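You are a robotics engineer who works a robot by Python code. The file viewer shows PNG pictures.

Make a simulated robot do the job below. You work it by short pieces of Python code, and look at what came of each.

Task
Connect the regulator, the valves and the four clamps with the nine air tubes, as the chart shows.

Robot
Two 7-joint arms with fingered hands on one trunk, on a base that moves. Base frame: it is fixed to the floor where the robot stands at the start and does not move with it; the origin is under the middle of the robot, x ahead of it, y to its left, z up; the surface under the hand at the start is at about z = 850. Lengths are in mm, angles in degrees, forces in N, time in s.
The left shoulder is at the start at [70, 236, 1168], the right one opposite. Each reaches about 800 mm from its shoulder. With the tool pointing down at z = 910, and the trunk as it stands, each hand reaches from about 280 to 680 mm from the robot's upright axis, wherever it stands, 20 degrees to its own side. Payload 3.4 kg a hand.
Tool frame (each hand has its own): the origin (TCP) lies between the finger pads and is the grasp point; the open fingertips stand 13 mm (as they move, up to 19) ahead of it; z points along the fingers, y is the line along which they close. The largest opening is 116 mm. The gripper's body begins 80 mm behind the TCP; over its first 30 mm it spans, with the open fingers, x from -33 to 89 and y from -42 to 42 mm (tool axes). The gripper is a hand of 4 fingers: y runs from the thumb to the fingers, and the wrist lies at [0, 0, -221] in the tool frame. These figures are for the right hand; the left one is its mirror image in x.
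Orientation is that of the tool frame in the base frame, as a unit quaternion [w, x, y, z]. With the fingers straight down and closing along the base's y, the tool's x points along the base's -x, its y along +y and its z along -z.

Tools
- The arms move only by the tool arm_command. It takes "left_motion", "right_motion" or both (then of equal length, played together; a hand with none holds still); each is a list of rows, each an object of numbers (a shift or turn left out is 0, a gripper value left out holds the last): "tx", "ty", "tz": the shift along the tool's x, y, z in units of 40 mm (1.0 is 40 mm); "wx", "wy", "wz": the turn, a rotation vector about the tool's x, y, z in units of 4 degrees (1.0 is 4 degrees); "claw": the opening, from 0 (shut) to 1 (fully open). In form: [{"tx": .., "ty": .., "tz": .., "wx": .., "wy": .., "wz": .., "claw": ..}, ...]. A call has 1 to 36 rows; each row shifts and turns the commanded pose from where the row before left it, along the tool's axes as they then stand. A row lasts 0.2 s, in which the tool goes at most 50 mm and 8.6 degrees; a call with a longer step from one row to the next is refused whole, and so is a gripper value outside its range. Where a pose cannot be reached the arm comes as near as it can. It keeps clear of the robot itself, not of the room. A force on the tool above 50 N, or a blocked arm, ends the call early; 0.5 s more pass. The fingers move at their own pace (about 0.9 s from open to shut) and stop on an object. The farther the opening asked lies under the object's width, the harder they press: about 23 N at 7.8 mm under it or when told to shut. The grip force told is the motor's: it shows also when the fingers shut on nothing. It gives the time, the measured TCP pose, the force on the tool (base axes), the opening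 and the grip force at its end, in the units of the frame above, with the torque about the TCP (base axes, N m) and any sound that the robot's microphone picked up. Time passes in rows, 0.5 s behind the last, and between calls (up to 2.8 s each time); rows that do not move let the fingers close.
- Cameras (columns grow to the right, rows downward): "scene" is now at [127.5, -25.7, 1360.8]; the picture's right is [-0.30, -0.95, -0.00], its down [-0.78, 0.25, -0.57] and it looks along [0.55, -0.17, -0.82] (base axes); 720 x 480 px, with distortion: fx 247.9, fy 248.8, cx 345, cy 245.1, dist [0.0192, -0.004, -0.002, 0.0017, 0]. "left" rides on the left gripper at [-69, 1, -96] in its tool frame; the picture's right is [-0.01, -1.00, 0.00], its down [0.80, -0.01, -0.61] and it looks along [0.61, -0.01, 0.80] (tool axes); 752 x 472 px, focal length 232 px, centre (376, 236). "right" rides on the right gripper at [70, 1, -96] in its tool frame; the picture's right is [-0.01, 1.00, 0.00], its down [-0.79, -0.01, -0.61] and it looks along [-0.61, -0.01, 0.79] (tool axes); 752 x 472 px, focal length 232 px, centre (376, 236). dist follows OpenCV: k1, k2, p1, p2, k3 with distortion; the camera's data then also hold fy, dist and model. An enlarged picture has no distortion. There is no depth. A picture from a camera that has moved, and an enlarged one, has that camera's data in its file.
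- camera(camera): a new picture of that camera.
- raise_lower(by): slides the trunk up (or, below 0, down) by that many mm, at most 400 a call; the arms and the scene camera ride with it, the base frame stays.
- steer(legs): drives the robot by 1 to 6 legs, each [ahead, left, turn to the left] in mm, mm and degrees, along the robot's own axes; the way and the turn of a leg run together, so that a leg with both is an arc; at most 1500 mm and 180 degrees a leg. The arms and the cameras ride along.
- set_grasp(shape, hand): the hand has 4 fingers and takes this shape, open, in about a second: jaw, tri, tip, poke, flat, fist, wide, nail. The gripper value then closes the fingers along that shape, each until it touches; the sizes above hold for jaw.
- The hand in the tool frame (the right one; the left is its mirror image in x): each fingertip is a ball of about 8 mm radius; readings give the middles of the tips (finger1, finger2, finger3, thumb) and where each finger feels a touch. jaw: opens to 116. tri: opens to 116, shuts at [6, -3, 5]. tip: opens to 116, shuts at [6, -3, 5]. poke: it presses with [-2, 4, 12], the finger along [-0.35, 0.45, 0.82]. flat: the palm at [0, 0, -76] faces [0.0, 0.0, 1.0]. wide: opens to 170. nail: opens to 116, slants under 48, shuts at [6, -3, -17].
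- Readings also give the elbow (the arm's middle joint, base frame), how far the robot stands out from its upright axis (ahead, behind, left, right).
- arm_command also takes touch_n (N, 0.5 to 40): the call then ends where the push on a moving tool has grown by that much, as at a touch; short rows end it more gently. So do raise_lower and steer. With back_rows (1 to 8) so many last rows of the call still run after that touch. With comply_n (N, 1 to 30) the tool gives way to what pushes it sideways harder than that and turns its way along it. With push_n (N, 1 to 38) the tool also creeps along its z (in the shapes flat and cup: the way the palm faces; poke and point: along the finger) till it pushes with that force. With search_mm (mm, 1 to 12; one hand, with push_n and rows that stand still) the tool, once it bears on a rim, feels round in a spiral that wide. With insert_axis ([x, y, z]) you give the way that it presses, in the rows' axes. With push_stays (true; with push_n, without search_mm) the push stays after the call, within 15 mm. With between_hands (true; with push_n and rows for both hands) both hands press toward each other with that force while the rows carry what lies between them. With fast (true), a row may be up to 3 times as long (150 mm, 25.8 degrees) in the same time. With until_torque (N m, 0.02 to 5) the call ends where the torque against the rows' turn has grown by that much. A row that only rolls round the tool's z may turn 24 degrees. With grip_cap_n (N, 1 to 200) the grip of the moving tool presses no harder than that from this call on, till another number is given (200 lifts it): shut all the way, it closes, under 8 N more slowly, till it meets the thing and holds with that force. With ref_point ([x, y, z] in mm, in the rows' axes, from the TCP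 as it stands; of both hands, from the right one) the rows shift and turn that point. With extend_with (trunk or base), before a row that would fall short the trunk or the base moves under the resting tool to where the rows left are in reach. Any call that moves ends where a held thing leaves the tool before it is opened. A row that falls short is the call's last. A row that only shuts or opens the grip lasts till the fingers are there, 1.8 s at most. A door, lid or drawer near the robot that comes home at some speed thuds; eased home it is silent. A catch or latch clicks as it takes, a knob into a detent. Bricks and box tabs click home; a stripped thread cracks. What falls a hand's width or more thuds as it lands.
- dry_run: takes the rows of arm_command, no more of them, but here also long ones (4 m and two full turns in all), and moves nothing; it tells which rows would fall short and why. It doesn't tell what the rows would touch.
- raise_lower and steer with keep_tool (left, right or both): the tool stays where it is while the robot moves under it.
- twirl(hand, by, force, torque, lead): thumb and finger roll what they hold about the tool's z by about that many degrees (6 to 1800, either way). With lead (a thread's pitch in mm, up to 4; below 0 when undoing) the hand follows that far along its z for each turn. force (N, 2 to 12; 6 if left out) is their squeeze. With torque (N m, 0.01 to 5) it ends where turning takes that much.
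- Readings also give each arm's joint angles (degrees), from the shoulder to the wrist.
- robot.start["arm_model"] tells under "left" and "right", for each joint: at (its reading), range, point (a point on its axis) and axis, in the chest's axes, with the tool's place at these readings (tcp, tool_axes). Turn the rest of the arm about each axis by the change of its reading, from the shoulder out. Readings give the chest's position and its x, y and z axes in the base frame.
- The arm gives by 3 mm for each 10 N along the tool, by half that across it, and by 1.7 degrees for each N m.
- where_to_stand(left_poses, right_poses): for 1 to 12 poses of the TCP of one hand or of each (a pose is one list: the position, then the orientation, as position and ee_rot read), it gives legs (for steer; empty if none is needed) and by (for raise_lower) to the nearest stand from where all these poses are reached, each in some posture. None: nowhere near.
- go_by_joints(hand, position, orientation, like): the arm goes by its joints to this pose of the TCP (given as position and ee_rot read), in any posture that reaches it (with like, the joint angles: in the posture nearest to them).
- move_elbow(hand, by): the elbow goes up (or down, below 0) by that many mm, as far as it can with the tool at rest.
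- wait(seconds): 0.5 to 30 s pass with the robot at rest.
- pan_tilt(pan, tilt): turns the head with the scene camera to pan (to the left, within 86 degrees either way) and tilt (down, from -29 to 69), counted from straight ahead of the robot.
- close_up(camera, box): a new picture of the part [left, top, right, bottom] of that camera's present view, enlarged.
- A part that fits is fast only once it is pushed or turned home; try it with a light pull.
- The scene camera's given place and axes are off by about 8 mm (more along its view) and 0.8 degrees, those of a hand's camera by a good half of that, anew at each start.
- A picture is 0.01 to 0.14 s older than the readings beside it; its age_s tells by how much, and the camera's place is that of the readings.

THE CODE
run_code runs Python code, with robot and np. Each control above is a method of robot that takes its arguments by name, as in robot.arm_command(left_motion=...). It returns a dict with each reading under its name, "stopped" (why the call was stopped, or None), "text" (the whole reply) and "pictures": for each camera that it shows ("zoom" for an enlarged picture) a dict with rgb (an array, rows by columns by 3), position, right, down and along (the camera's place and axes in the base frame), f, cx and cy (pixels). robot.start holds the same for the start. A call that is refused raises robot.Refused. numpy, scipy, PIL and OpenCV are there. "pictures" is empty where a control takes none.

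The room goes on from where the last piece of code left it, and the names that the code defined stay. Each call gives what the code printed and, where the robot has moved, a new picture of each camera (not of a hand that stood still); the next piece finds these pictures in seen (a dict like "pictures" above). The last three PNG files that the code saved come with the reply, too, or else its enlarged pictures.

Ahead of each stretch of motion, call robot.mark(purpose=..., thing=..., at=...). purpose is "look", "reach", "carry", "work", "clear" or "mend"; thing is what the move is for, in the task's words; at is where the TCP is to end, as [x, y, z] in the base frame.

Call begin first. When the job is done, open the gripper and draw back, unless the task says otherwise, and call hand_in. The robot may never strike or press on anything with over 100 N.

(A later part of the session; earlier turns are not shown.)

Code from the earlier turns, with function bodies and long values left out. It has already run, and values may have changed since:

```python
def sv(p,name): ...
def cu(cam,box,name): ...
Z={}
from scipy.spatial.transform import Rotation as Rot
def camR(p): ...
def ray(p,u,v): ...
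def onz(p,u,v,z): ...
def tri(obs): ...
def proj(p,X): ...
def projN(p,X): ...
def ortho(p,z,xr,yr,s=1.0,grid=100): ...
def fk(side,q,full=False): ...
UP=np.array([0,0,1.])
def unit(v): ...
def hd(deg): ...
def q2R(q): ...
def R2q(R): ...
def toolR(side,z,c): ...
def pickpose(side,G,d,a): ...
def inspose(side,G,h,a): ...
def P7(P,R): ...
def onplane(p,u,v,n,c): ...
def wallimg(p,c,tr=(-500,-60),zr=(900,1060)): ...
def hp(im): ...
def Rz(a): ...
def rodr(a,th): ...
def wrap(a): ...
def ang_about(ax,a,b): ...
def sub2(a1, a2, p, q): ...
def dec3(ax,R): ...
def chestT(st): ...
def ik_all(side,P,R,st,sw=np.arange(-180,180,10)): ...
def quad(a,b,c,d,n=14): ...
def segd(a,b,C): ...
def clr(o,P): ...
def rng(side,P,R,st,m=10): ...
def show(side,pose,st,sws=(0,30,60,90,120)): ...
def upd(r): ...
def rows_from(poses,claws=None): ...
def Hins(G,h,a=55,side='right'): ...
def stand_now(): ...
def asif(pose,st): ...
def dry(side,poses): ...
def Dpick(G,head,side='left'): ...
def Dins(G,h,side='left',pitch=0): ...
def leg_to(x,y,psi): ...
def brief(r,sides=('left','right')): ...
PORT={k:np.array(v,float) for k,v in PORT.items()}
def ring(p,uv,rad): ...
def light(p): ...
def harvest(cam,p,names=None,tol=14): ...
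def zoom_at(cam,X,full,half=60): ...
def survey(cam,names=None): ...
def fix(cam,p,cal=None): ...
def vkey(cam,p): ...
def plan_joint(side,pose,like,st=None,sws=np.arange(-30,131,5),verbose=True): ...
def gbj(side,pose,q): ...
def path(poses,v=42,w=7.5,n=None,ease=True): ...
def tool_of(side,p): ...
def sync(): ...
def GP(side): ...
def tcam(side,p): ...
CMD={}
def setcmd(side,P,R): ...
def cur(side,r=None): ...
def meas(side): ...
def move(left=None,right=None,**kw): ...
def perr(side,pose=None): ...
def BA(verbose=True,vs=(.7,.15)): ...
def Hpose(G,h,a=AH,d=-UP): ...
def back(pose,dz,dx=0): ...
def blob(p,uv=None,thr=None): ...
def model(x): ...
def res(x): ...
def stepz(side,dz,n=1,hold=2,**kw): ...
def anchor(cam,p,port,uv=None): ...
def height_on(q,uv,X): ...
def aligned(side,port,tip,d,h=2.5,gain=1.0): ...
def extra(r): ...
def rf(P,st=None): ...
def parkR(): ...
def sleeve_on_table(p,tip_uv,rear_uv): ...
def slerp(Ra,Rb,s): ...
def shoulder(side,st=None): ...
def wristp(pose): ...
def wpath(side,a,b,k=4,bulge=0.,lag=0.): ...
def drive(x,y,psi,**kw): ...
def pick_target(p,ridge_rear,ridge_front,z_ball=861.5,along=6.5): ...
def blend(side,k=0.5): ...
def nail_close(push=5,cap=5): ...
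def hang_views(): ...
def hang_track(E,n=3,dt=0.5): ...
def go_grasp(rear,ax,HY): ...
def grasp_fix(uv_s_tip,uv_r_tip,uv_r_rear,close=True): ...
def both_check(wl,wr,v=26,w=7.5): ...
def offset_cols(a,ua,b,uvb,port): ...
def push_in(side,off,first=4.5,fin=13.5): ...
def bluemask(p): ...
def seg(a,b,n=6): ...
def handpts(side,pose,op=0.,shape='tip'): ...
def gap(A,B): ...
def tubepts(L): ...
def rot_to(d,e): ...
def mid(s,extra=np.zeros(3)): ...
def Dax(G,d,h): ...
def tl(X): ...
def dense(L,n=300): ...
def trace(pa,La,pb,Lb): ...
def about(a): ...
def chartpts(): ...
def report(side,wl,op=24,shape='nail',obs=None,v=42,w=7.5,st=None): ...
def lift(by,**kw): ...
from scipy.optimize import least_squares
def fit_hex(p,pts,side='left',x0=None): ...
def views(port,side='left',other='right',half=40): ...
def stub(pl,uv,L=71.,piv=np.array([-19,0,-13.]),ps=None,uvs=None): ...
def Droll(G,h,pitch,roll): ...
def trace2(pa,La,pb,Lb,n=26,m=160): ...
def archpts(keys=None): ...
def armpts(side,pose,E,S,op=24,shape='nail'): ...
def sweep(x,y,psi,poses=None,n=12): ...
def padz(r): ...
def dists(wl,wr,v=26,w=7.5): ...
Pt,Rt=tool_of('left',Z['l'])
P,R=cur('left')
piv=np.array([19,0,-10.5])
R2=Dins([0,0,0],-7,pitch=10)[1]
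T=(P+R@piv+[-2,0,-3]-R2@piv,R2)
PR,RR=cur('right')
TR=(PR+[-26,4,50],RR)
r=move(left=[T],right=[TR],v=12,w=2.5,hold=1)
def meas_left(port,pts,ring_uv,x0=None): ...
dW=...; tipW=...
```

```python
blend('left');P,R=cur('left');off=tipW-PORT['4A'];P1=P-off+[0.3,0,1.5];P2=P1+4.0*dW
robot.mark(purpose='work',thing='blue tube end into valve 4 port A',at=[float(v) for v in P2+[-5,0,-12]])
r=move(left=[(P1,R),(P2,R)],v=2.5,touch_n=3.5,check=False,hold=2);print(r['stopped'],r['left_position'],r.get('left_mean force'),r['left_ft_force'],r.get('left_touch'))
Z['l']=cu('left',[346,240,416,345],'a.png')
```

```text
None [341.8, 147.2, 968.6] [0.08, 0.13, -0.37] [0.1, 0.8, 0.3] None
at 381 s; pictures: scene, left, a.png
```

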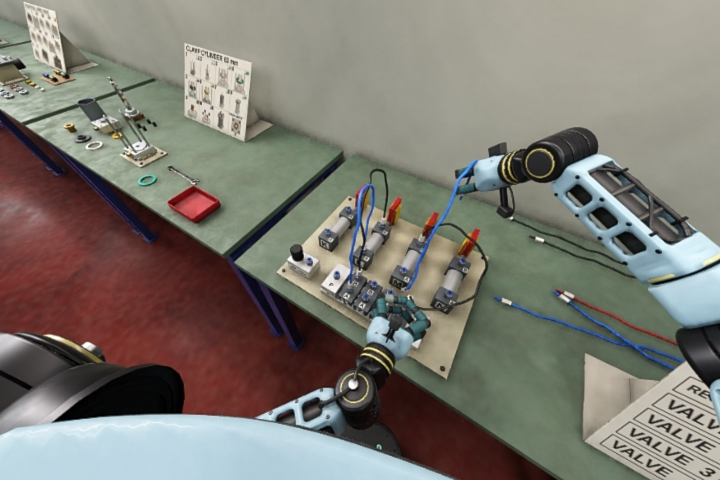

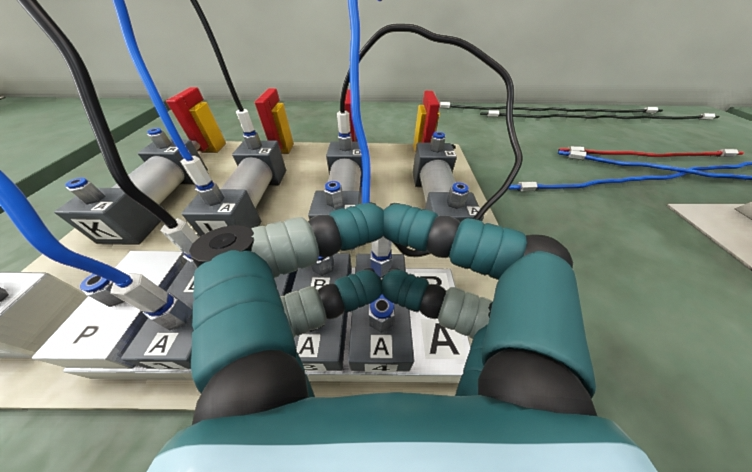

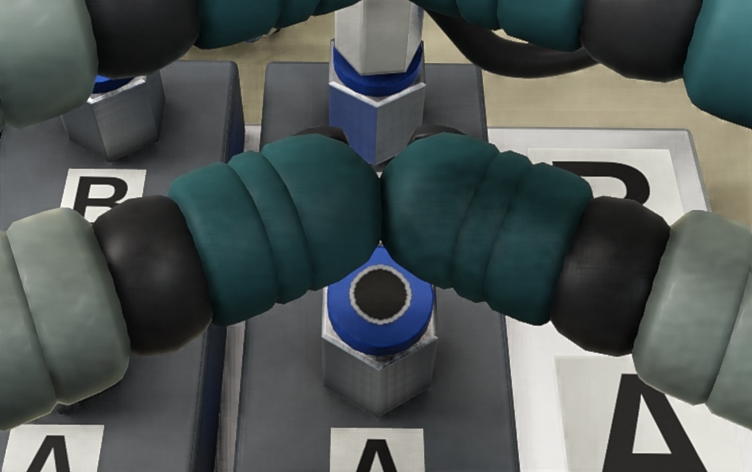

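```python
fs=robot.camera(camera='scene')['pictures']['scene'];Z['s']=zoom_at('scene',np.array([400,160,930.]),fs,40);sv(Z['s'],'a.png')
Z['s2']=zoom_at('scene',np.array([500,140,1050.]),fs,110);sv(Z['s2'],'b.png')
```

```text
at 381 s; pictures: a.png, b.png
```

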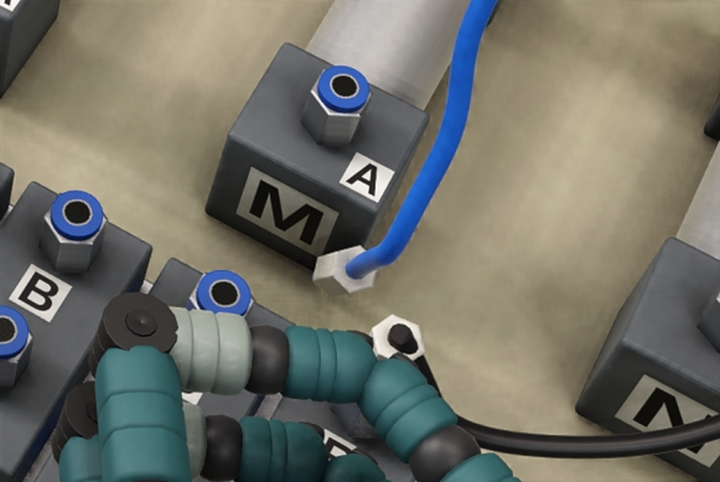

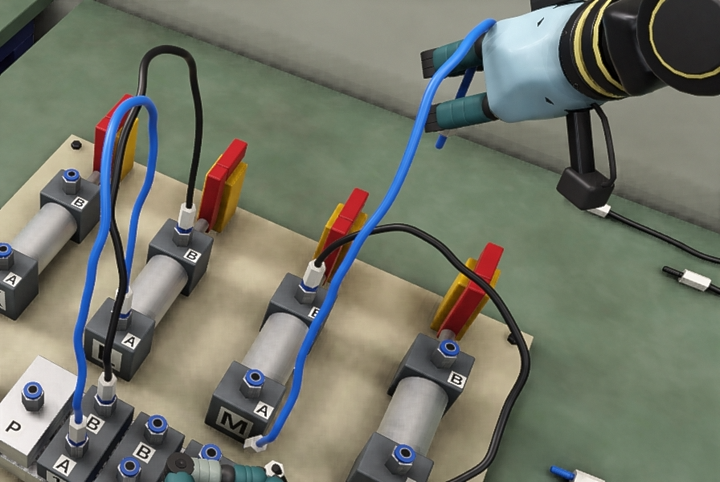

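```python
wr=[Hpose([605,118,1200],40),Hpose([520,135,1370],42)]
wl=[Dins([312,150,985],-7,pitch=10),Dins([305,152,1035],-7,pitch=8)]
show('right',wr[-1],stand_now(),(60,90));print(both_check(wl,wr))
robot.mark(purpose='mend',thing='blue tube end for valve 4 port A',at=[float(v) for v in wr[-1][0]])
r=move(left=wl,right=wr,lclaw=32,v=24,hold=0);brief(r)
upd(robot.wait(seconds=2))
fs=robot.camera(camera='scene')['pictures']['scene'];Z['s']=zoom_at('scene',np.array([420,150,1100.]),fs,90);sv(Z['s'],'a.png')
```

```text
60 [ 99.  26. -49.  81.  75. -96. -71.] E [ 317. -147. 1335.] clr 210
    60 [  99.   26.  -49.   81. -105.   96.  109.] E [ 317. -147. 1335.] clr 210
    90 [121.  34. -82.  81.  99. -78. -70.] E [ 280. -185. 1402.] clr 269
    90 [121.  34. -82.  81. -81.  78. 110.] E [ 280. -185. 1402.] clr 269
    90 [-59. 146.  98.  81.  99. -78. -70.] E [ 280. -185. 1402.] clr 269
    90 [-59. 146.  98.  81. -81.  78. 110.] E [ 280. -185. 1402.] clr 269
ends apart max 398 hands apart min 236
True
t 384.2 stopped: None | base [-53.0, 127.9, 9.4] chest z 1274.5
  left [326.7, 148.9, 1049.7] F [-0.1, 0.4, -0.2] w 31.9 gf 0.0 q [-21.   9. -57. 128. -70. -44. 143.] E [-106.  380. 1014.]
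  right [527.7, 140.9, 1387.0] F [-0.3, -0.6, 0.1] w 8.5 gf 22.7 q [102.  28. -54.  83.  79. -94. -69.] E [ 313. -160. 1344.]
  > right_touch: [[17.9, 7.2, 3.9], -, -, [19.1, -5.5, 1.6]]
  > left joints allow a turn about the tool's z of: [360.0, -40.0]
  > right joints allow a turn about the tool's z of: [250.0, -100.0]
at 386 s; pictures: scene, right, left, a.png
```

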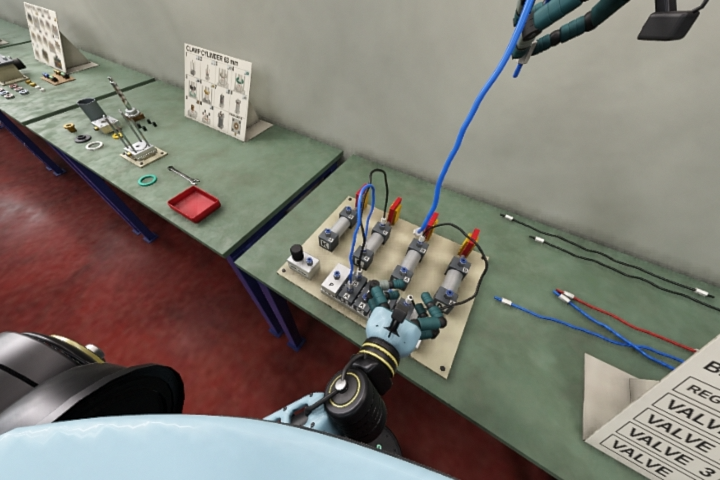

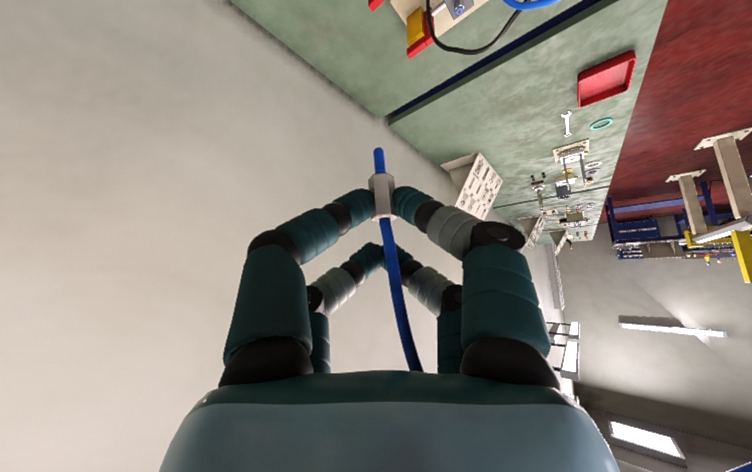

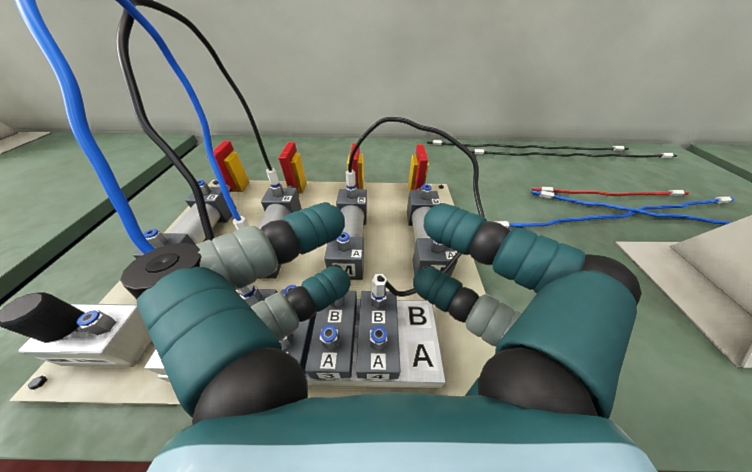

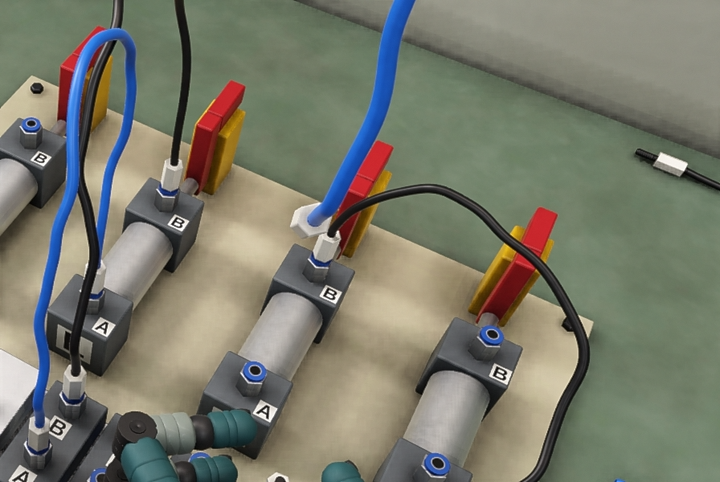

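```python
fs=robot.camera(camera='scene')['pictures']['scene'];Z['s']=cu('scene',[395,212,445,252],'a.png')
fr=robot.camera(camera='right')['pictures']['right'];print(proj(fr,np.array([330,160,1200.])))
```

```text
[ 1928.29 -2038.24]
at 386 s; pictures: a.png
```

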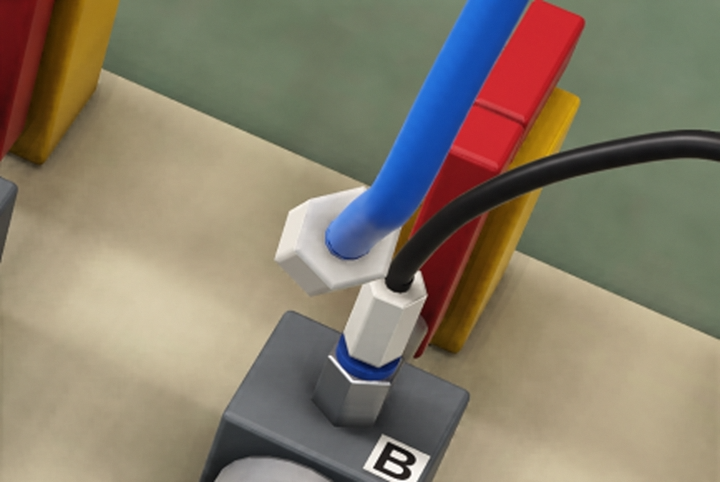

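```python
def fit_world(obs,X0,d0):
    """obs: list of (camera data, axial pos, corner index or None, u, v)"""
    best=None
    for sgn in (1,-1):
      for roll in range(0,360,60):
        d0_=unit(d0);e1=unit(np.cross(d0_,[0.3,1,0.1]));B0=np.array([d0_,e1,np.cross(d0_,e1)]).T@Rot.from_rotvec([np.radians(roll),0,0]).as_matrix()
        def model(x,s,k):
            v=np.array([s,0,0.])
            if k is not None: v+=6.93*np.array([0,np.sin(np.radians(60*k*sgn)),np.cos(np.radians(60*k*sgn))])
            return x[:3]+B0@Rot.from_rotvec(np.radians(x[3:6])).as_matrix()@v
        o=least_squares(lambda x:np.concatenate([proj(c,model(x,s,k))-[u,v] for c,s,k,u,v in obs]),np.r_[X0,0,0,0])
        if best is None or o.cost<best[0]: best=(o.cost,o.x[:3].copy(),unit(model(o.x,1,None)-o.x[:3]),np.sqrt(np.mean(o.fun**2)))
    _,X,d,rms=best;print('rear',X.round(1),'dir',d,'tilt',np.degrees(np.arccos(-d[2])).round(1),'az',np.degrees(np.arctan2(d[1],d[0])).round(),'rms',rms.round(1));return X,d
S_=fix('scene',Z['s'])
rear,ax=fit_world([(S_,0,0,308,200),(S_,0,1,365,187),(S_,0,2,400,228),(S_,0,3,385,277),(S_,0,4,328,290),(S_,0,5,296,247),(S_,22,0,290,210),(S_,22,5,275,258),(S_,22,4,307,297)],[380,160,1130],[0.6,0,-0.8])
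```

```text
rear [ 350.2  177.2 1175.9] dir [ 0.61  0.11 -0.79] tilt 38.1 az 10.0 rms 1.4
at 386 s; pictures: none, as the robot has not moved
```

```python
Gx=rear+9*ax
for h in (5,-7):
    for pit in (0,-12,-24):
        T=Dins(Gx,h,pitch=pit);s_=ik_all('left',*T,stand_now(),np.array([-40,-20,0,20]))
        print(h,pit,np.linalg.norm(wristp(T)-shoulder('left')).round(),[(int(o[0]),int(o[1][4]),int(o[1][5]),int(o[1][6])) for o in s_ if o[1][5]<0])
```

```text
5 0 290.0 [(-40, -75, -32, 116), (-20, -71, -49, 123), (0, -65, -65, 131), (20, -57, -81, 140)]
5 -12 306.0 [(-40, -103, -21, 148), (-20, -89, -38, 144), (0, -80, -55, 146), (20, -72, -71, 151)]
5 -24 330.0 [(-40, -152, -21, -158), (0, -100, -48, 166), (20, -88, -65, 164)]
-7 0 261.0 [(-40, -36, -29, 83), (-20, -46, -41, 106), (0, -48, -54, 122), (20, -45, -67, 136)]
-7 -12 278.0 [(-40, -37, -9, 89), (-20, -64, -24, 127), (0, -66, -40, 141), (20, -63, -56, 151)]
-7 -24 306.0 [(-40, 154, -9, -98), (0, -96, -32, 170), (20, -85, -49, 170)]
at 386 s; pictures: none, as the robot has not moved
```

```python
T=Dins(Gx,3,pitch=-21);pre=(T[0]-32*T[1][:,2],T[1]);print(np.linalg.norm(wristp(pre)-shoulder('left')))
wl=[Dins([298,163,1100],-2,pitch=-8),pre]
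r=move(left=wl,v=24,w=4,hold=1);brief(r,['left']);perr('left')
Z['l']=cu('left',[330,190,440,300],'a.png');Z['s']=cu('scene',[395,212,445,252],'b.png')
```

```text
310.23804513845914
t 387.6 stopped: None | base [-53.0, 127.9, 9.4] chest z 1274.5
  left [314.4, 159.5, 1109.8] F [0.0, 0.4, -0.1] w 31.9 gf 0.0 q [-20.  11. -60. 130. -91. -44. 157.] E [-111.  387. 1013.]
  > left hand out of reach, approached as far as the arm can: row 5 (row 5: the arm would meet the robot's body; short by 14.0 mm and 3.0 degrees)
  > right_touch: [[18.4, 7.1, 3.7], -, -, [19.2, -5.2, 1.8]]
  > left joints allow a turn about the tool's z of: [330.0, 0.0]
  err left [0. 0. 0.] [0. 0. 0.]
at 388 s; pictures: scene, left, a.png, b.png
```

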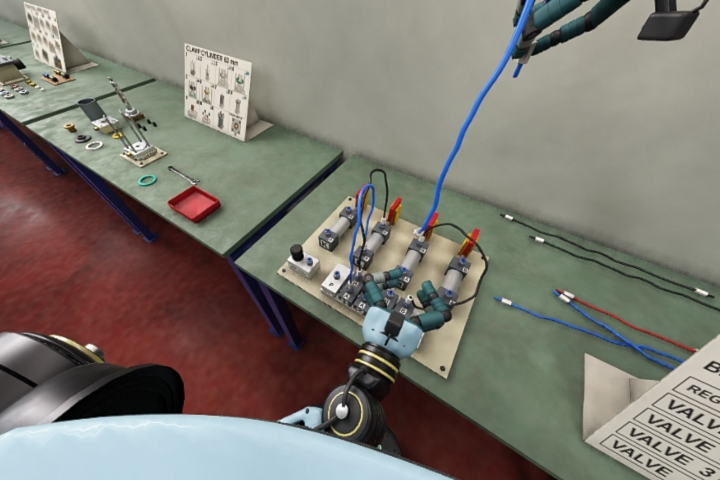

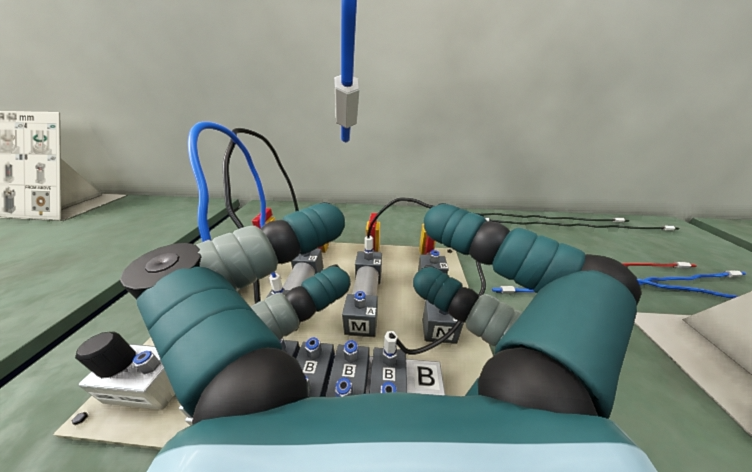

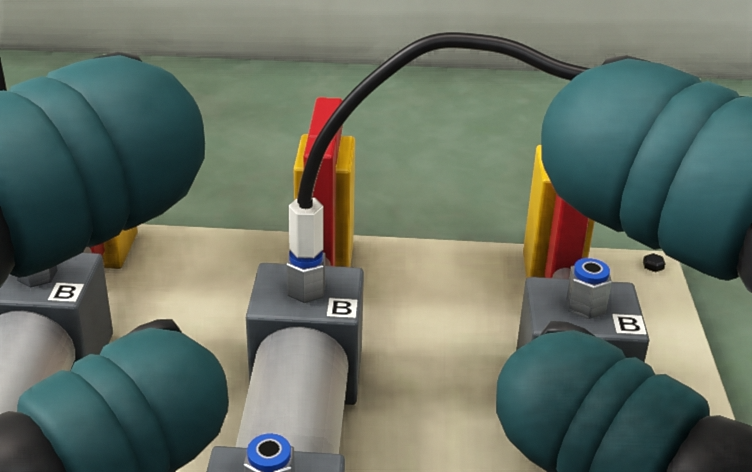

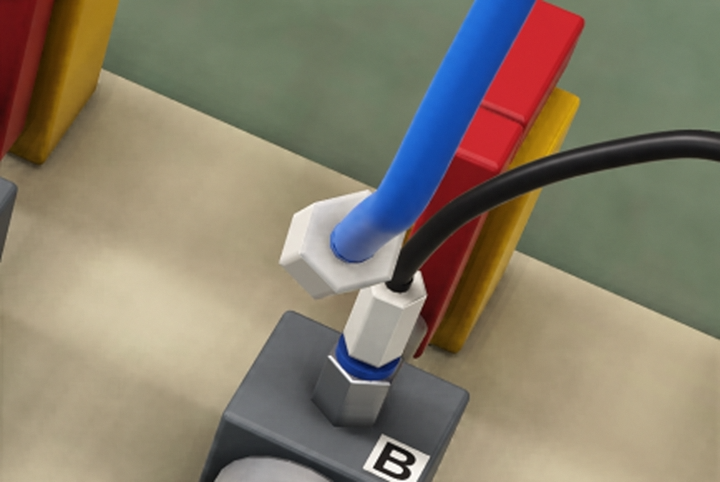

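```python
Z['l']=cu('left',[307,65,387,150],'a.png');Z['s']=cu('scene',[395,212,445,252],'b.png')
st=stand_now()
for o in ik_all('left',*meas('left'),st,np.array([-30,-20,-10,0,15,30])):
    if o[1][5]<0: print(o[0],o[1].round(),o[2].round(),round(clr(o,meas('left')[0])))
for h in (3,-10):
  for pit in (-8,-20):
    T=Dins(Gx,h,pitch=pit);print(h,pit,[(int(o[0]),int(o[1][6]),round(clr(o,T[0]))) for o in ik_all('left',*T,st,np.array([-20,0,20,40])) if o[1][5]<0])
```

```text
-30 [-32.   3. -54. 129. -99. -32. 158.] [-148.  346. 1031.] 117
-20 [-24.   8. -58. 129. -92. -41. 157.] [-119.  375. 1017.] 103
-10 [-15.  13. -63. 129. -87. -50. 157.] [ -87.  401. 1008.] 94
0 [ -6.  17. -69. 129. -83. -58. 158.] [ -51.  425. 1005.] 91
15 [  8.  21. -79. 129. -76. -71. 160.] [   8.  452. 1012.] 98
30 [ 23.  22. -89. 129. -69. -83. 164.] [  67.  468. 1031.] 117
3 -8 [(-20, 134, 99), (0, 140, 86), (20, 147, 99), (40, 155, 139)]
3 -20 [(-20, 164, 98), (0, 159, 86), (20, 160, 98), (40, 164, 135)]
-10 -8 [(-20, 110, 100), (0, 130, 86), (20, 144, 100), (40, 156, 140)]
-10 -20 [(-20, 155, 101), (0, 159, 88), (20, 164, 101), (40, 170, 137)]
at 388 s; pictures: a.png, b.png
```

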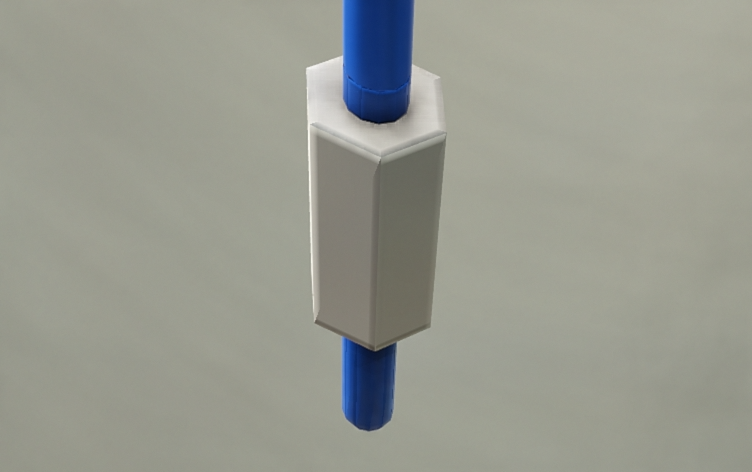

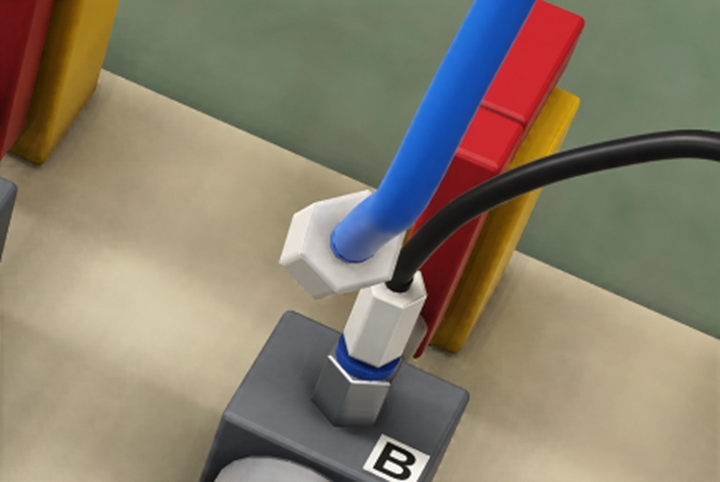

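```python
L_,S_=fix('left',Z['l']),fix('scene',Z['s'])
rt,dt_=fit_hex(Z['l'],[(0,0,380,154),(22,0,375,352),(0,1,446,133),(22,1,431,326),(0,5,309,124),(22,5,313,320),(0,4,306,67),(0,2,440,76),(37.7,None,368,413)],x0=[-70,15,40,0,-30,0]);Pt,Rt=tool_of('left',Z['l'])
rear,ax=Pt+Rt@rt,Rt@dt_;print(rear,ax,tri([(L_,376,105),(S_,350,244)]))
rear=0.5*(rear+tri([(L_,376,105),(S_,350,244)])[0]);Gx=rear+9*ax
h=float(np.clip(np.degrees(np.arctan2(ax[1],ax[0])),-10,8));T=Dins(Gx,h,pitch=-20);print(h,T[1].T@ax)
wl=[Dins(Gx+[-24,-4,-42],0.5*h,pitch=-12),(T[0]+T[1]@np.array([10,0,-10.]),T[1]),T];move(left=wl,v=16,w=3,dryonly=True)
for P,R in path([cur('left')]+wl,16,3): print(P.round(),gap(handpts('left',(P,R),32,'nail'),(np.array(seg(rear-31*ax,rear+37*ax,12)),np.full(12,7.))).round())
```

```text
rear [-61.   18.   42.1] tip [-29.2  22.7  61.7] tip fwd tilt 31.3 side tilt 7.2 rms 1.3
[ 350.36  176.23 1175.24] [ 0.6   0.1  -0.79] (array([ 350.44,  176.37, 1174.79]), [0.12, 0.12])
8.0 [0.95 0.02 0.3 ]
9 rows; every row is in reach
left fingertips at the last pose, as now bent (base frame): [[338.0, 200.0, 1204.0], [352.0, 201.0, 1169.0], [358.0, 154.0, 1169.0], [345.0, 152.0, 1204.0]]
[ 314.  160. 1110.] 56.0
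[ 319.  162. 1115.] 50.0
[ 328.  167. 1125.] 39.0
[ 337.  171. 1136.] 29.0
[ 344.  174. 1147.] 21.0
[ 349.  175. 1156.] 16.0
[ 353.  176. 1165.] 11.0
[ 357.  177. 1174.] 8.0
[ 363.  178. 1186.] 8.0
[ 365.  179. 1192.] 8.0
at 388 s; pictures: scene
```

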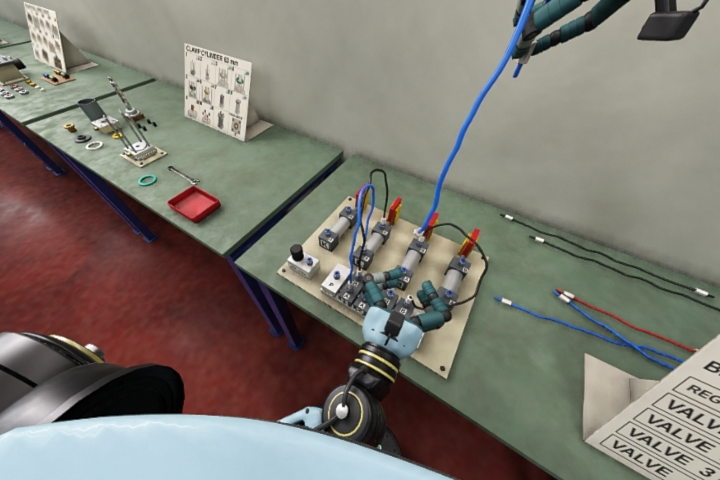

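```python
robot.mark(purpose='mend',thing='blue tube end for valve 4 port A',at=[float(v) for v in T[0]])
r=move(left=wl,v=16,w=3,hold=1);brief(r,['left']);perr('left')
Z['l']=cu('left',[346,250,416,330],'a.png')
```

```text
t 389.8 stopped: None | base [-53.0, 127.9, 9.4] chest z 1274.5
  left [365.0, 177.2, 1191.7] F [-0.1, -0.6, 0.5] w 31.9 gf 0.0 q [  -8.    0.  -58.  122. -100.  -48.  161.] E [ -40.  347. 1001.]
  > right_touch: [[18.3, 7.1, 3.5], -, -, [19.6, -5.2, 2.1]]
  > left joints allow a turn about the tool's z of: [100.0, -10.0]
  err left [-0.5 -1.4  0. ] [-0.1 -0.  -0.1]
at 390 s; pictures: scene, left, a.png
```

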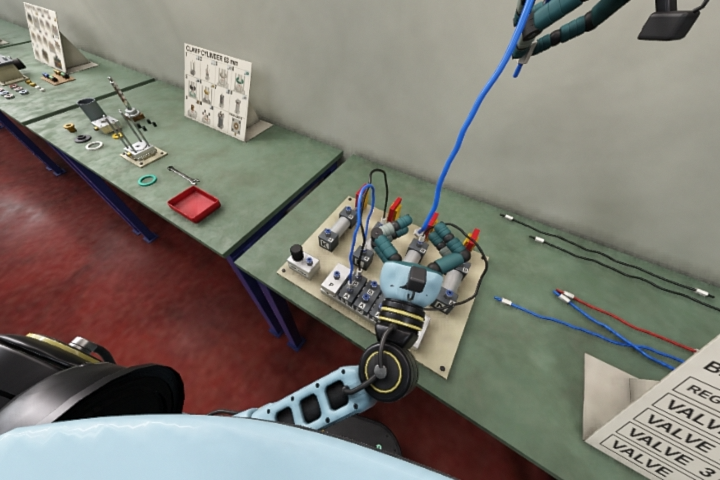

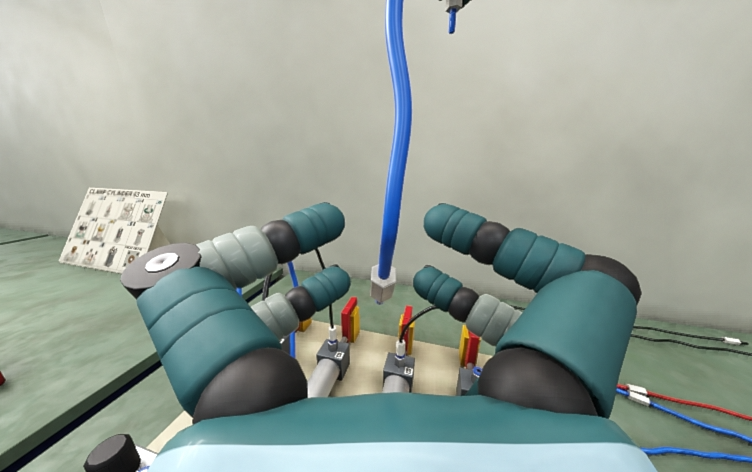

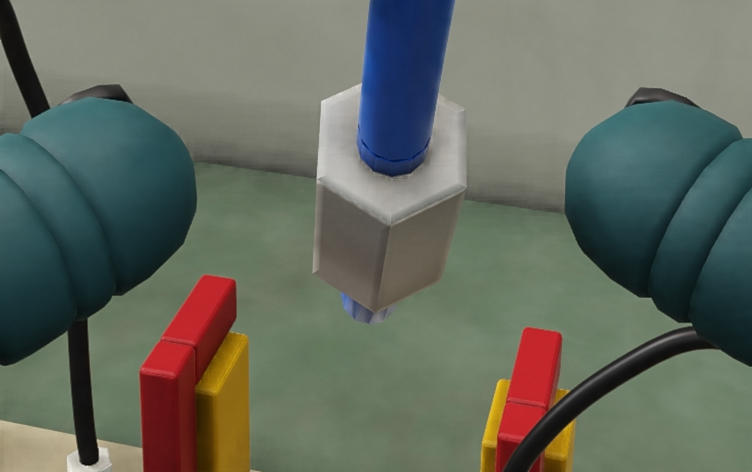

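```python
def left_close(pts,x0=None,along=8.5):
    rt,dt_=fit_hex(Z['l'],pts,x0=x0 or [10,0,-19,0,-18,0]);dl=rt+along*dt_-np.array([19,0,-17.8]);print('shift',dl)
    P,R=cur('left')
    if np.abs(dl).max()>0.9: move(left=[(P+R@dl,R)],check=False)
    r=upd(robot.arm_command(left_motion=[{"claw":0.0},{"tz":0}],grip_cap_n=6));print(r['left_grip_force'],r['left_fingertips'],r.get('left_touch'))
    r=upd(robot.arm_command(left_motion=[{"claw":0.0},{"tz":0}],grip_cap_n=18));print(r['left_grip_force'],r['left_fingertips'],r.get('left_touch'))
    Z['l']=cu('left',[346,250,416,330],'a.png')
left_close([(0,0,388,222),(22,0,374,314),(0,1,467,187),(22,1,441,279),(0,5,316,177),(22,5,312,271),(0,4,321,101),(0,2,465,108),(37.7,None,366,300)])
```

```text
rear [ 11.5  -1.  -18.3] tip [47.4 -0.1 -6.7] tip fwd tilt 17.8 side tilt 1.4 rms 1.3
shift [ 0.61 -0.79  2.12]
5.9 [[-19.1, 6.5, -19.4], [19.3, 13.3, -18.4], [19.3, -11.5, -17.7], [-19.2, -6.5, -19.0]] [None, [19.2, 7.9, -18.1], [18.8, -7.2, -20.0], None]
18.2 [[-19.1, 6.0, -19.3], [18.8, 12.7, -18.2], [18.4, -10.9, -18.6], [-19.1, -5.4, -20.2]] [None, [18.6, 6.9, -18.0], [19.0, -5.4, -19.6], None]
at 393 s; pictures: scene, left, a.png
```

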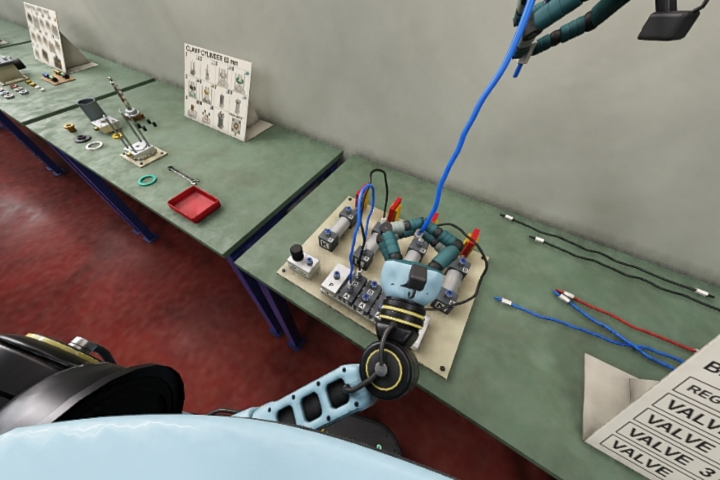

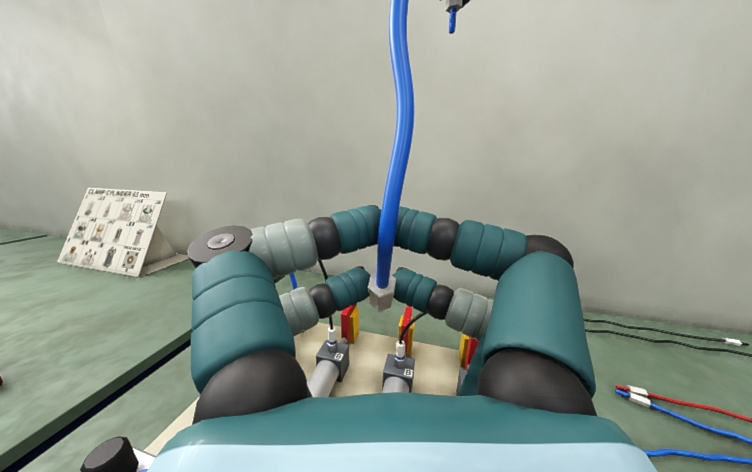

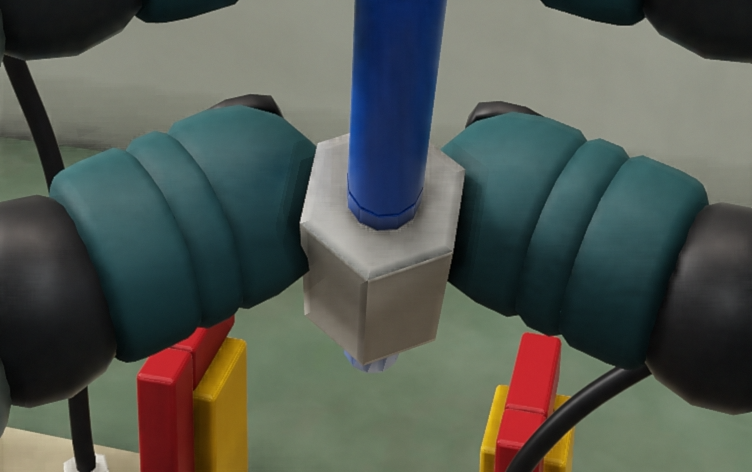

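```python
rt,dt_=fit_hex(Z['l'],[(0,0,366,279),(22,0,364,365),(0,1,453,252),(22,1,436,339),(0,5,301,223),(22,5,305,313),(0,4,316,146),(0,2,466,168),(37.7,None,371,348)],x0=[12,0,-21,0,-18,0])
def hoverL(port,rt,dt_,h,up=9):
    R=Dins([0,0,0],h,pitch=np.degrees(np.arcsin(dt_[2])))[1];R=rot_to(R@dt_,-UP)@R;return PORT[port]+[0,0,up]-R@(rt+37.7*dt_),R
hL=hoverL('4A',rt,dt_,-5);hR=Hpose(PORT['MA']+[0,0,30+12],68)
wl=[Dins([340,160,1070],0,pitch=5),(hL[0]+[0,0,30],hL[1]),hL];wr=[Hpose([525,150,1220],52),Hpose([475,165,1060],64),hR]
dists(wl,wr);print(both_check(wl,wr));move(left=wl,right=wr,v=26,dryonly=True)
print([gap(handpts('right',p,10),archpts()).round() for p in path([cur('right')]+wr,26)])
```

```text
rear [ 12.3  -0.2 -23.3] tip [ 48.2  -0.5 -11.9] tip fwd tilt 17.6 side tilt -0.5 rms 1.6
[(262, 50), (257, 49), (250, 46), (243, 44), (236, 42), (229, 39), (223, 36), (217, 33), (210, 30), (200, 28), (189, 26), (179, 24), (169, 22), (159, 19), (151, 16), (142, 12), (133, 9), (126, 5), (122, 3)]
ends apart max 262 hands apart min 34
True
18 rows; every row is in reach
left fingertips at the last pose, as now bent (base frame): [[336.0, 154.0, 1001.0], [326.0, 160.0, 964.0], [324.0, 138.0, 964.0], [334.0, 143.0, 1001.0]]
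right fingertips at the last pose, as now bent (base frame): [[434.0, 181.0, 971.0], [451.0, 204.0, 997.0], [460.0, 200.0, 997.0], [454.0, 172.0, 973.0]]
[np.float64(269.0), np.float64(258.0), np.float64(239.0), np.float64(220.0), np.float64(202.0), np.float64(186.0), np.float64(172.0), np.float64(155.0), np.float64(138.0), np.float64(123.0), np.float64(112.0), np.float64(98.0), np.float64(85.0), np.float64(73.0), np.float64(60.0), np.float64(53.0), np.float64(53.0), np.float64(57.0), np.float64(48.0)]
at 393 s; pictures: scene
```

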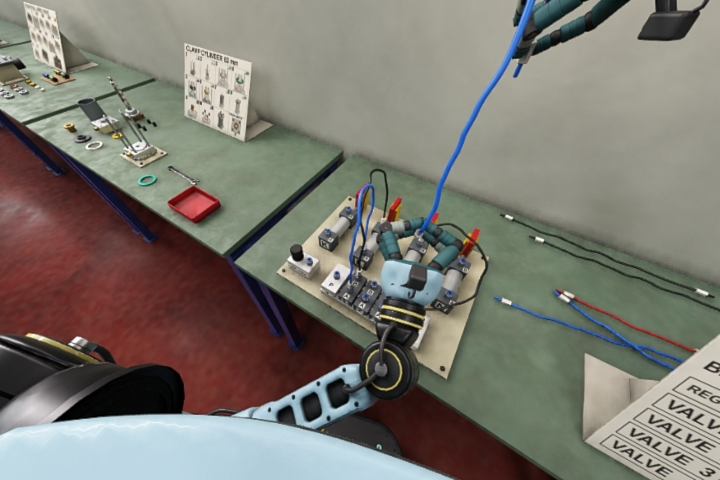

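```python
robot.mark(purpose='carry',thing='blue tube ends to valve 4 port A and clamp M port A',at=[float(v) for v in hL[0]])
r=move(left=wl,right=wr,v=26,hold=1);brief(r);perr('left');perr('right')
Z['l']=cu('left',[346,255,416,345],'a.png');Z['r']=cu('right',[316,100,446,230],'b.png')
fl=robot.camera(camera='left')['pictures']['left'];Z['o']=zoom_at('left',PORT['MA']+[0,0,15],fl,40);sv(Z['o'],'c.png')
```

```text
t 397.5 stopped: None | base [-53.0, 127.9, 9.4] chest z 1275.0
  left [348.7, 145.0, 976.6] F [-0.8, -0.3, 1.1] w 0.1 gf 18.2 q [-21.   3. -51. 117. -63. -42. 140.] E [-102.  352. 1014.]
  right [448.7, 187.8, 986.6] F [0.6, -0.2, -0.5] w 8.5 gf 23.3 q [ 53.  43. -69. 108.  62. -50. -88.] E [ 261. -225. 1151.]
  > right_touch: [[18.8, 6.4, 4.9], -, -, [19.2, -4.0, 1.8]]
  > left joints allow a turn about the tool's z of: [360.0, -40.0]
  > right joints allow a turn about the tool's z of: [300.0, -90.0]
  err left [ 0.3 -2.2  0.3] [-0.3 -0.1  0. ]
  err right [-0.7 -0.8  0.2] [0.1 0.1 0.2]
at 398 s; pictures: scene, right, left, a.png, b.png, c.png
```

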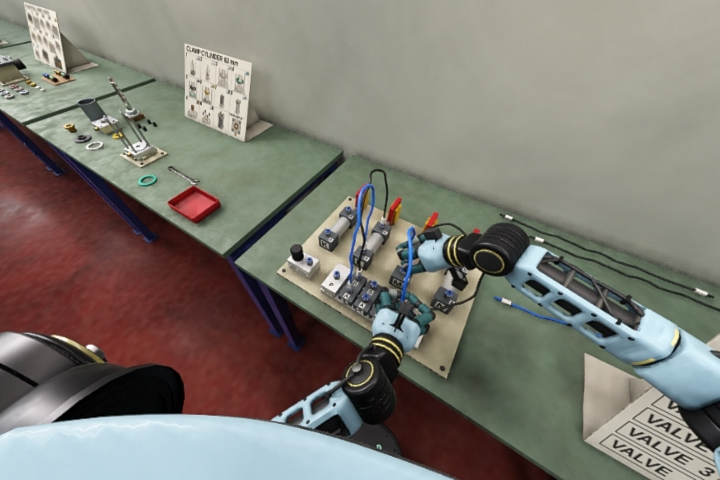

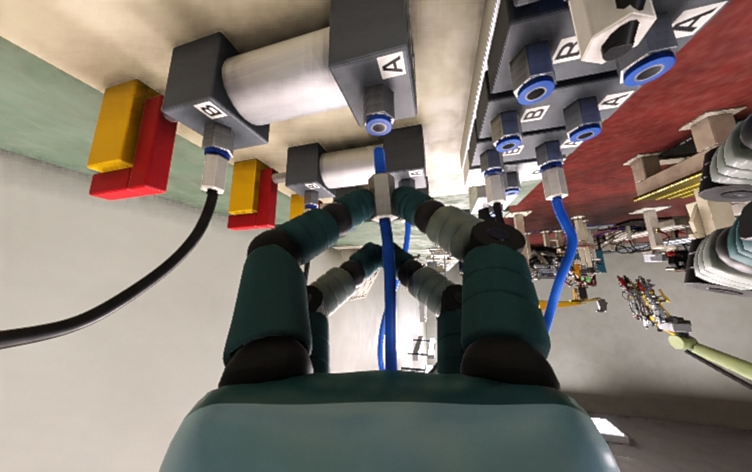

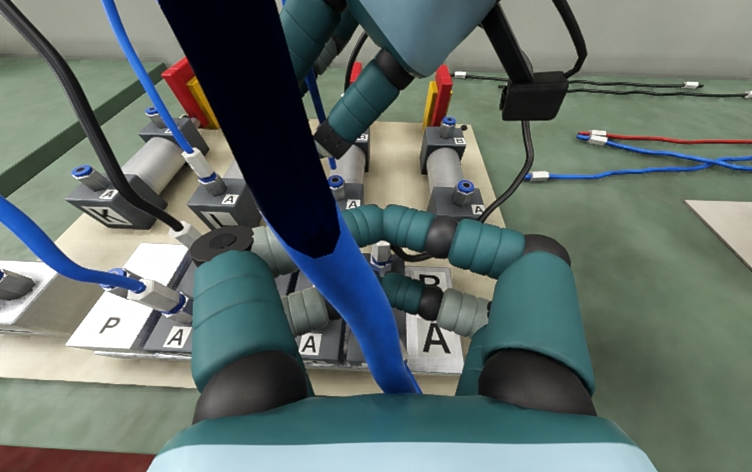

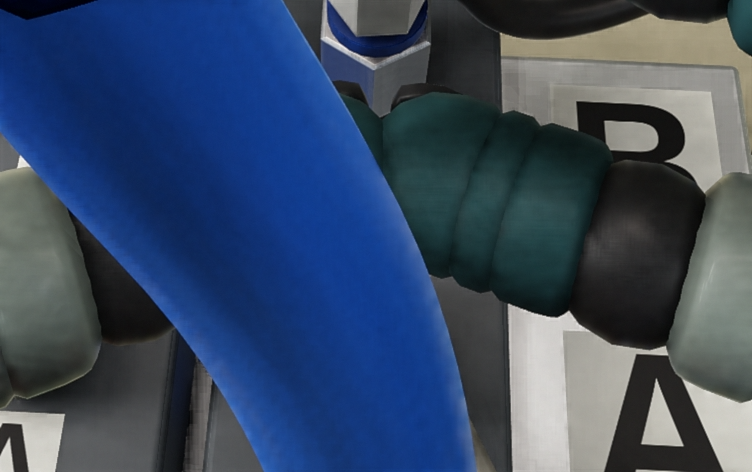

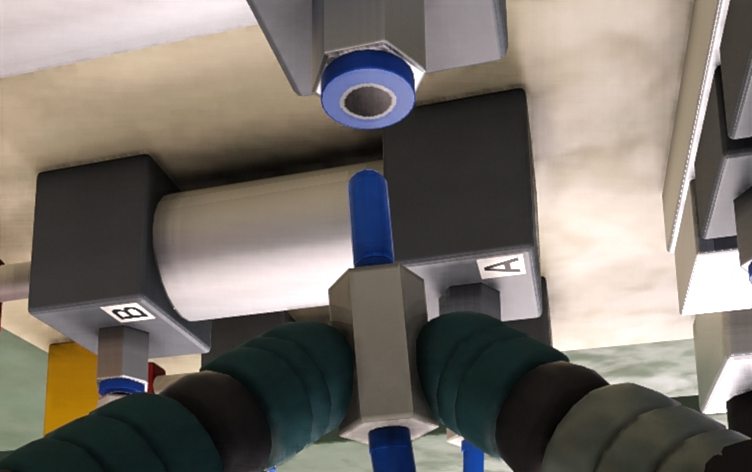

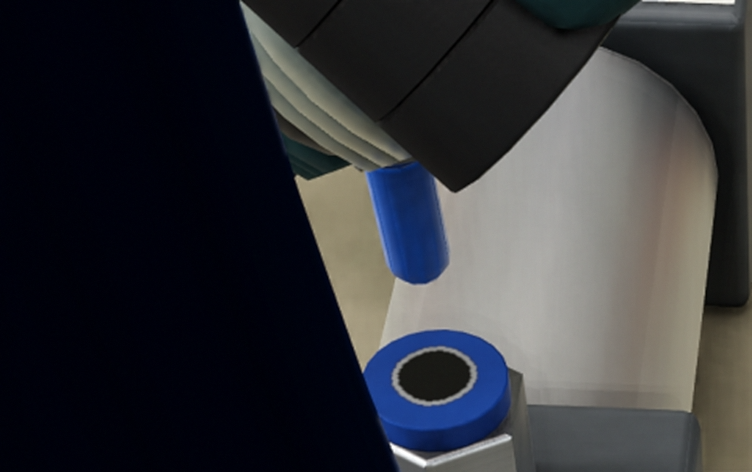

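```python
wr=[Hpose([470,175,1060],64),Hpose([510,160,1200],54)]
PL,RL=cur('left')
robot.mark(purpose='mend',thing='blue tube end for valve 4 port A',at=[float(v) for v in wr[-1][0]])
r=move(left=[(PL+[0,0,4],RL)],right=wr,lclaw=40,v=22,hold=1);brief(r)
fs=robot.camera(camera='scene')['pictures']['scene'];Z['s']=zoom_at('scene',np.array([380,150,1050.]),fs,80);sv(Z['s'],'a.png')
```

```text
t 400.8 stopped: None | base [-53.0, 127.9, 9.4] chest z 1275.0
  left [348.9, 147.1, 980.6] F [0.4, -0.2, -0.2] w 39.8 gf 0.1 q [-21.   3. -51. 118. -63. -43. 139.] E [-102.  352. 1014.]
  right [515.5, 166.4, 1217.6] F [-0.9, 0.2, -0.3] w 8.6 gf 22.9 q [ 78.  37. -56. 102.  74. -77. -76.] E [ 311. -196. 1242.]
  > right_touch: [[17.6, 7.4, 4.1], -, -, [18.8, -5.7, 1.1]]
  > left joints allow a turn about the tool's z of: [360.0, -40.0]
  > right joints allow a turn about the tool's z of: [280.0, -90.0]
at 401 s; pictures: scene, right, left, a.png
```

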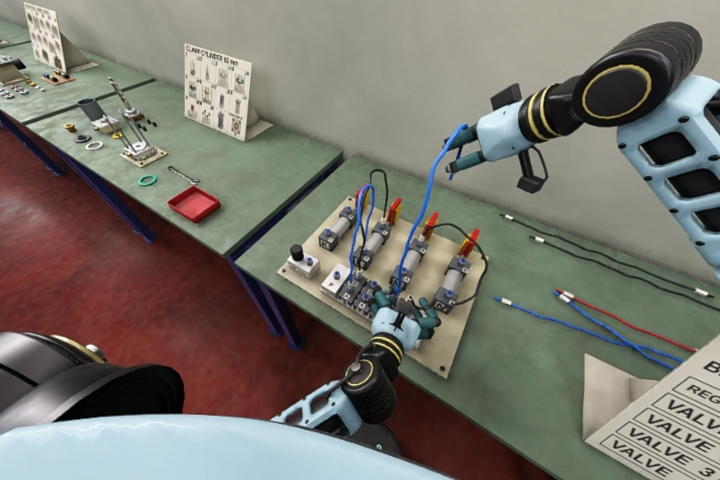

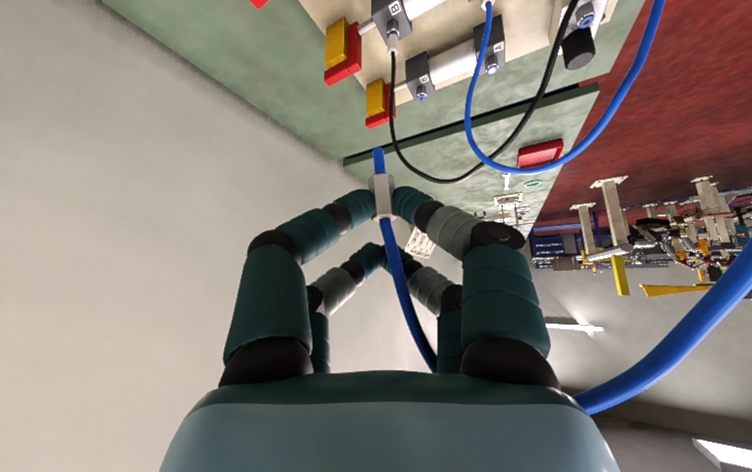

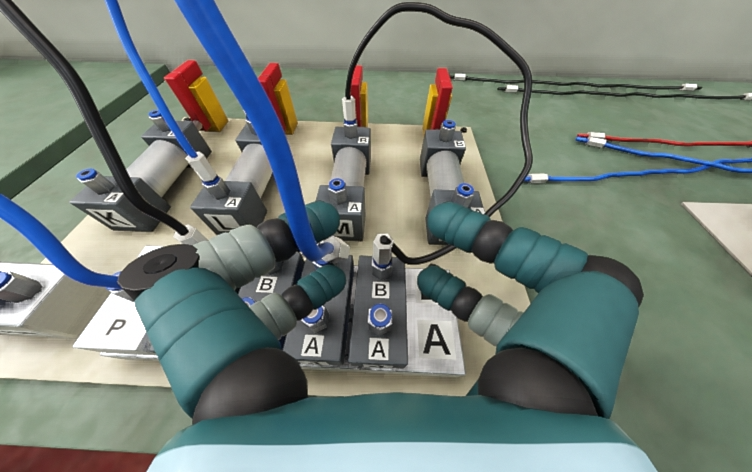

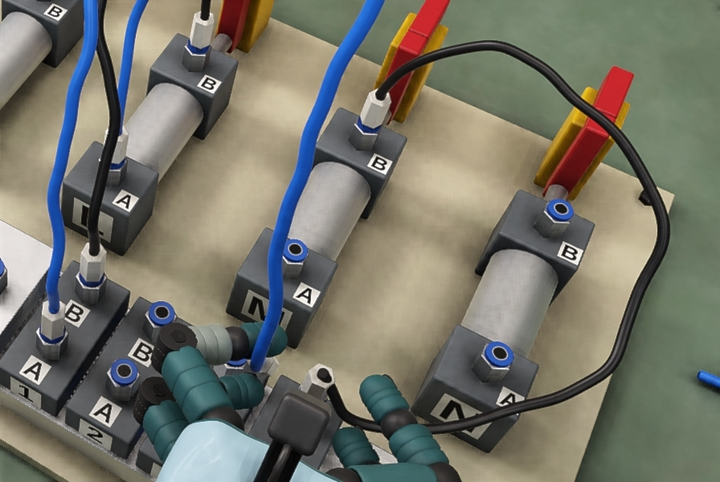

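```python
def Dsl(G,d,n,turn=0,alpha=0):
    """left hand on a sleeve of tip direction d; fingers along n (made square to d), turned about the sleeve to the left by turn, pitched down by alpha"""
    d=unit(d);z=unit(n-d*(n@d));z=Rot.from_rotvec(-np.radians(turn)*d).as_matrix()@z;R=toolR('left',z,-d);R=R@Rot.from_rotvec([0,np.radians(alpha),0]).as_matrix();return np.array(G,float)-R@GP('left'),R
d_=np.array([0.6,0.1,-0.79]);print(Dsl([0,0,0],d_,hd(10),0,10)[1].T@d_)
for G_ in ([390,170,1080],[390,170,1140],[390,170,1200],[390,100,1140]):
    for turn in (-30,30):
        T=Dsl(G_,d_,hd(10),turn,3);print(G_,turn,wristp(T).round(),[(int(o[0]),int(o[1][4]),int(o[1][5]),int(o[1][6])) for o in ik_all('left',*T,st,np.array([-20,0,20,40])) if o[1][6]>0])
```

```text
[ 0.98 -0.    0.17]
[390, 170, 1080] -30 [218. 242. 996.] [(-20, -33, 28, 92), (0, 8, 25, 59), (20, 46, 32, 31), (40, 69, 45, 18)]
[390, 170, 1080] 30 [253.  42. 997.] [(0, 61, 95, 19), (20, 77, 105, 15)]
[390, 170, 1140] -30 [ 218.  242. 1056.] [(-20, -49, 19, 108), (0, 15, 14, 52), (20, 63, 25, 14), (40, 82, 40, 5)]
[390, 170, 1140] 30 [ 253.   42. 1057.] [(0, 60, 89, 9), (20, 76, 100, 4), (40, 91, 112, 3)]
[390, 170, 1200] -30 [ 218.  242. 1116.] [(-20, -86, 13, 144), (0, 66, 4, 1), (20, -88, -20, 166), (40, -80, -37, 170)]
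[390, 170, 1200] 30 [ 253.   42. 1117.] [(0, 61, 84, 0)]
[390, 100, 1140] -30 [ 218.  172. 1056.] [(-20, -17, 15, 70), (0, 44, 19, 19), (20, 73, 32, 1)]
[390, 100, 1140] 30 [ 253.  -28. 1057.] []
at 401 s; pictures: none, as the robot has not moved
```

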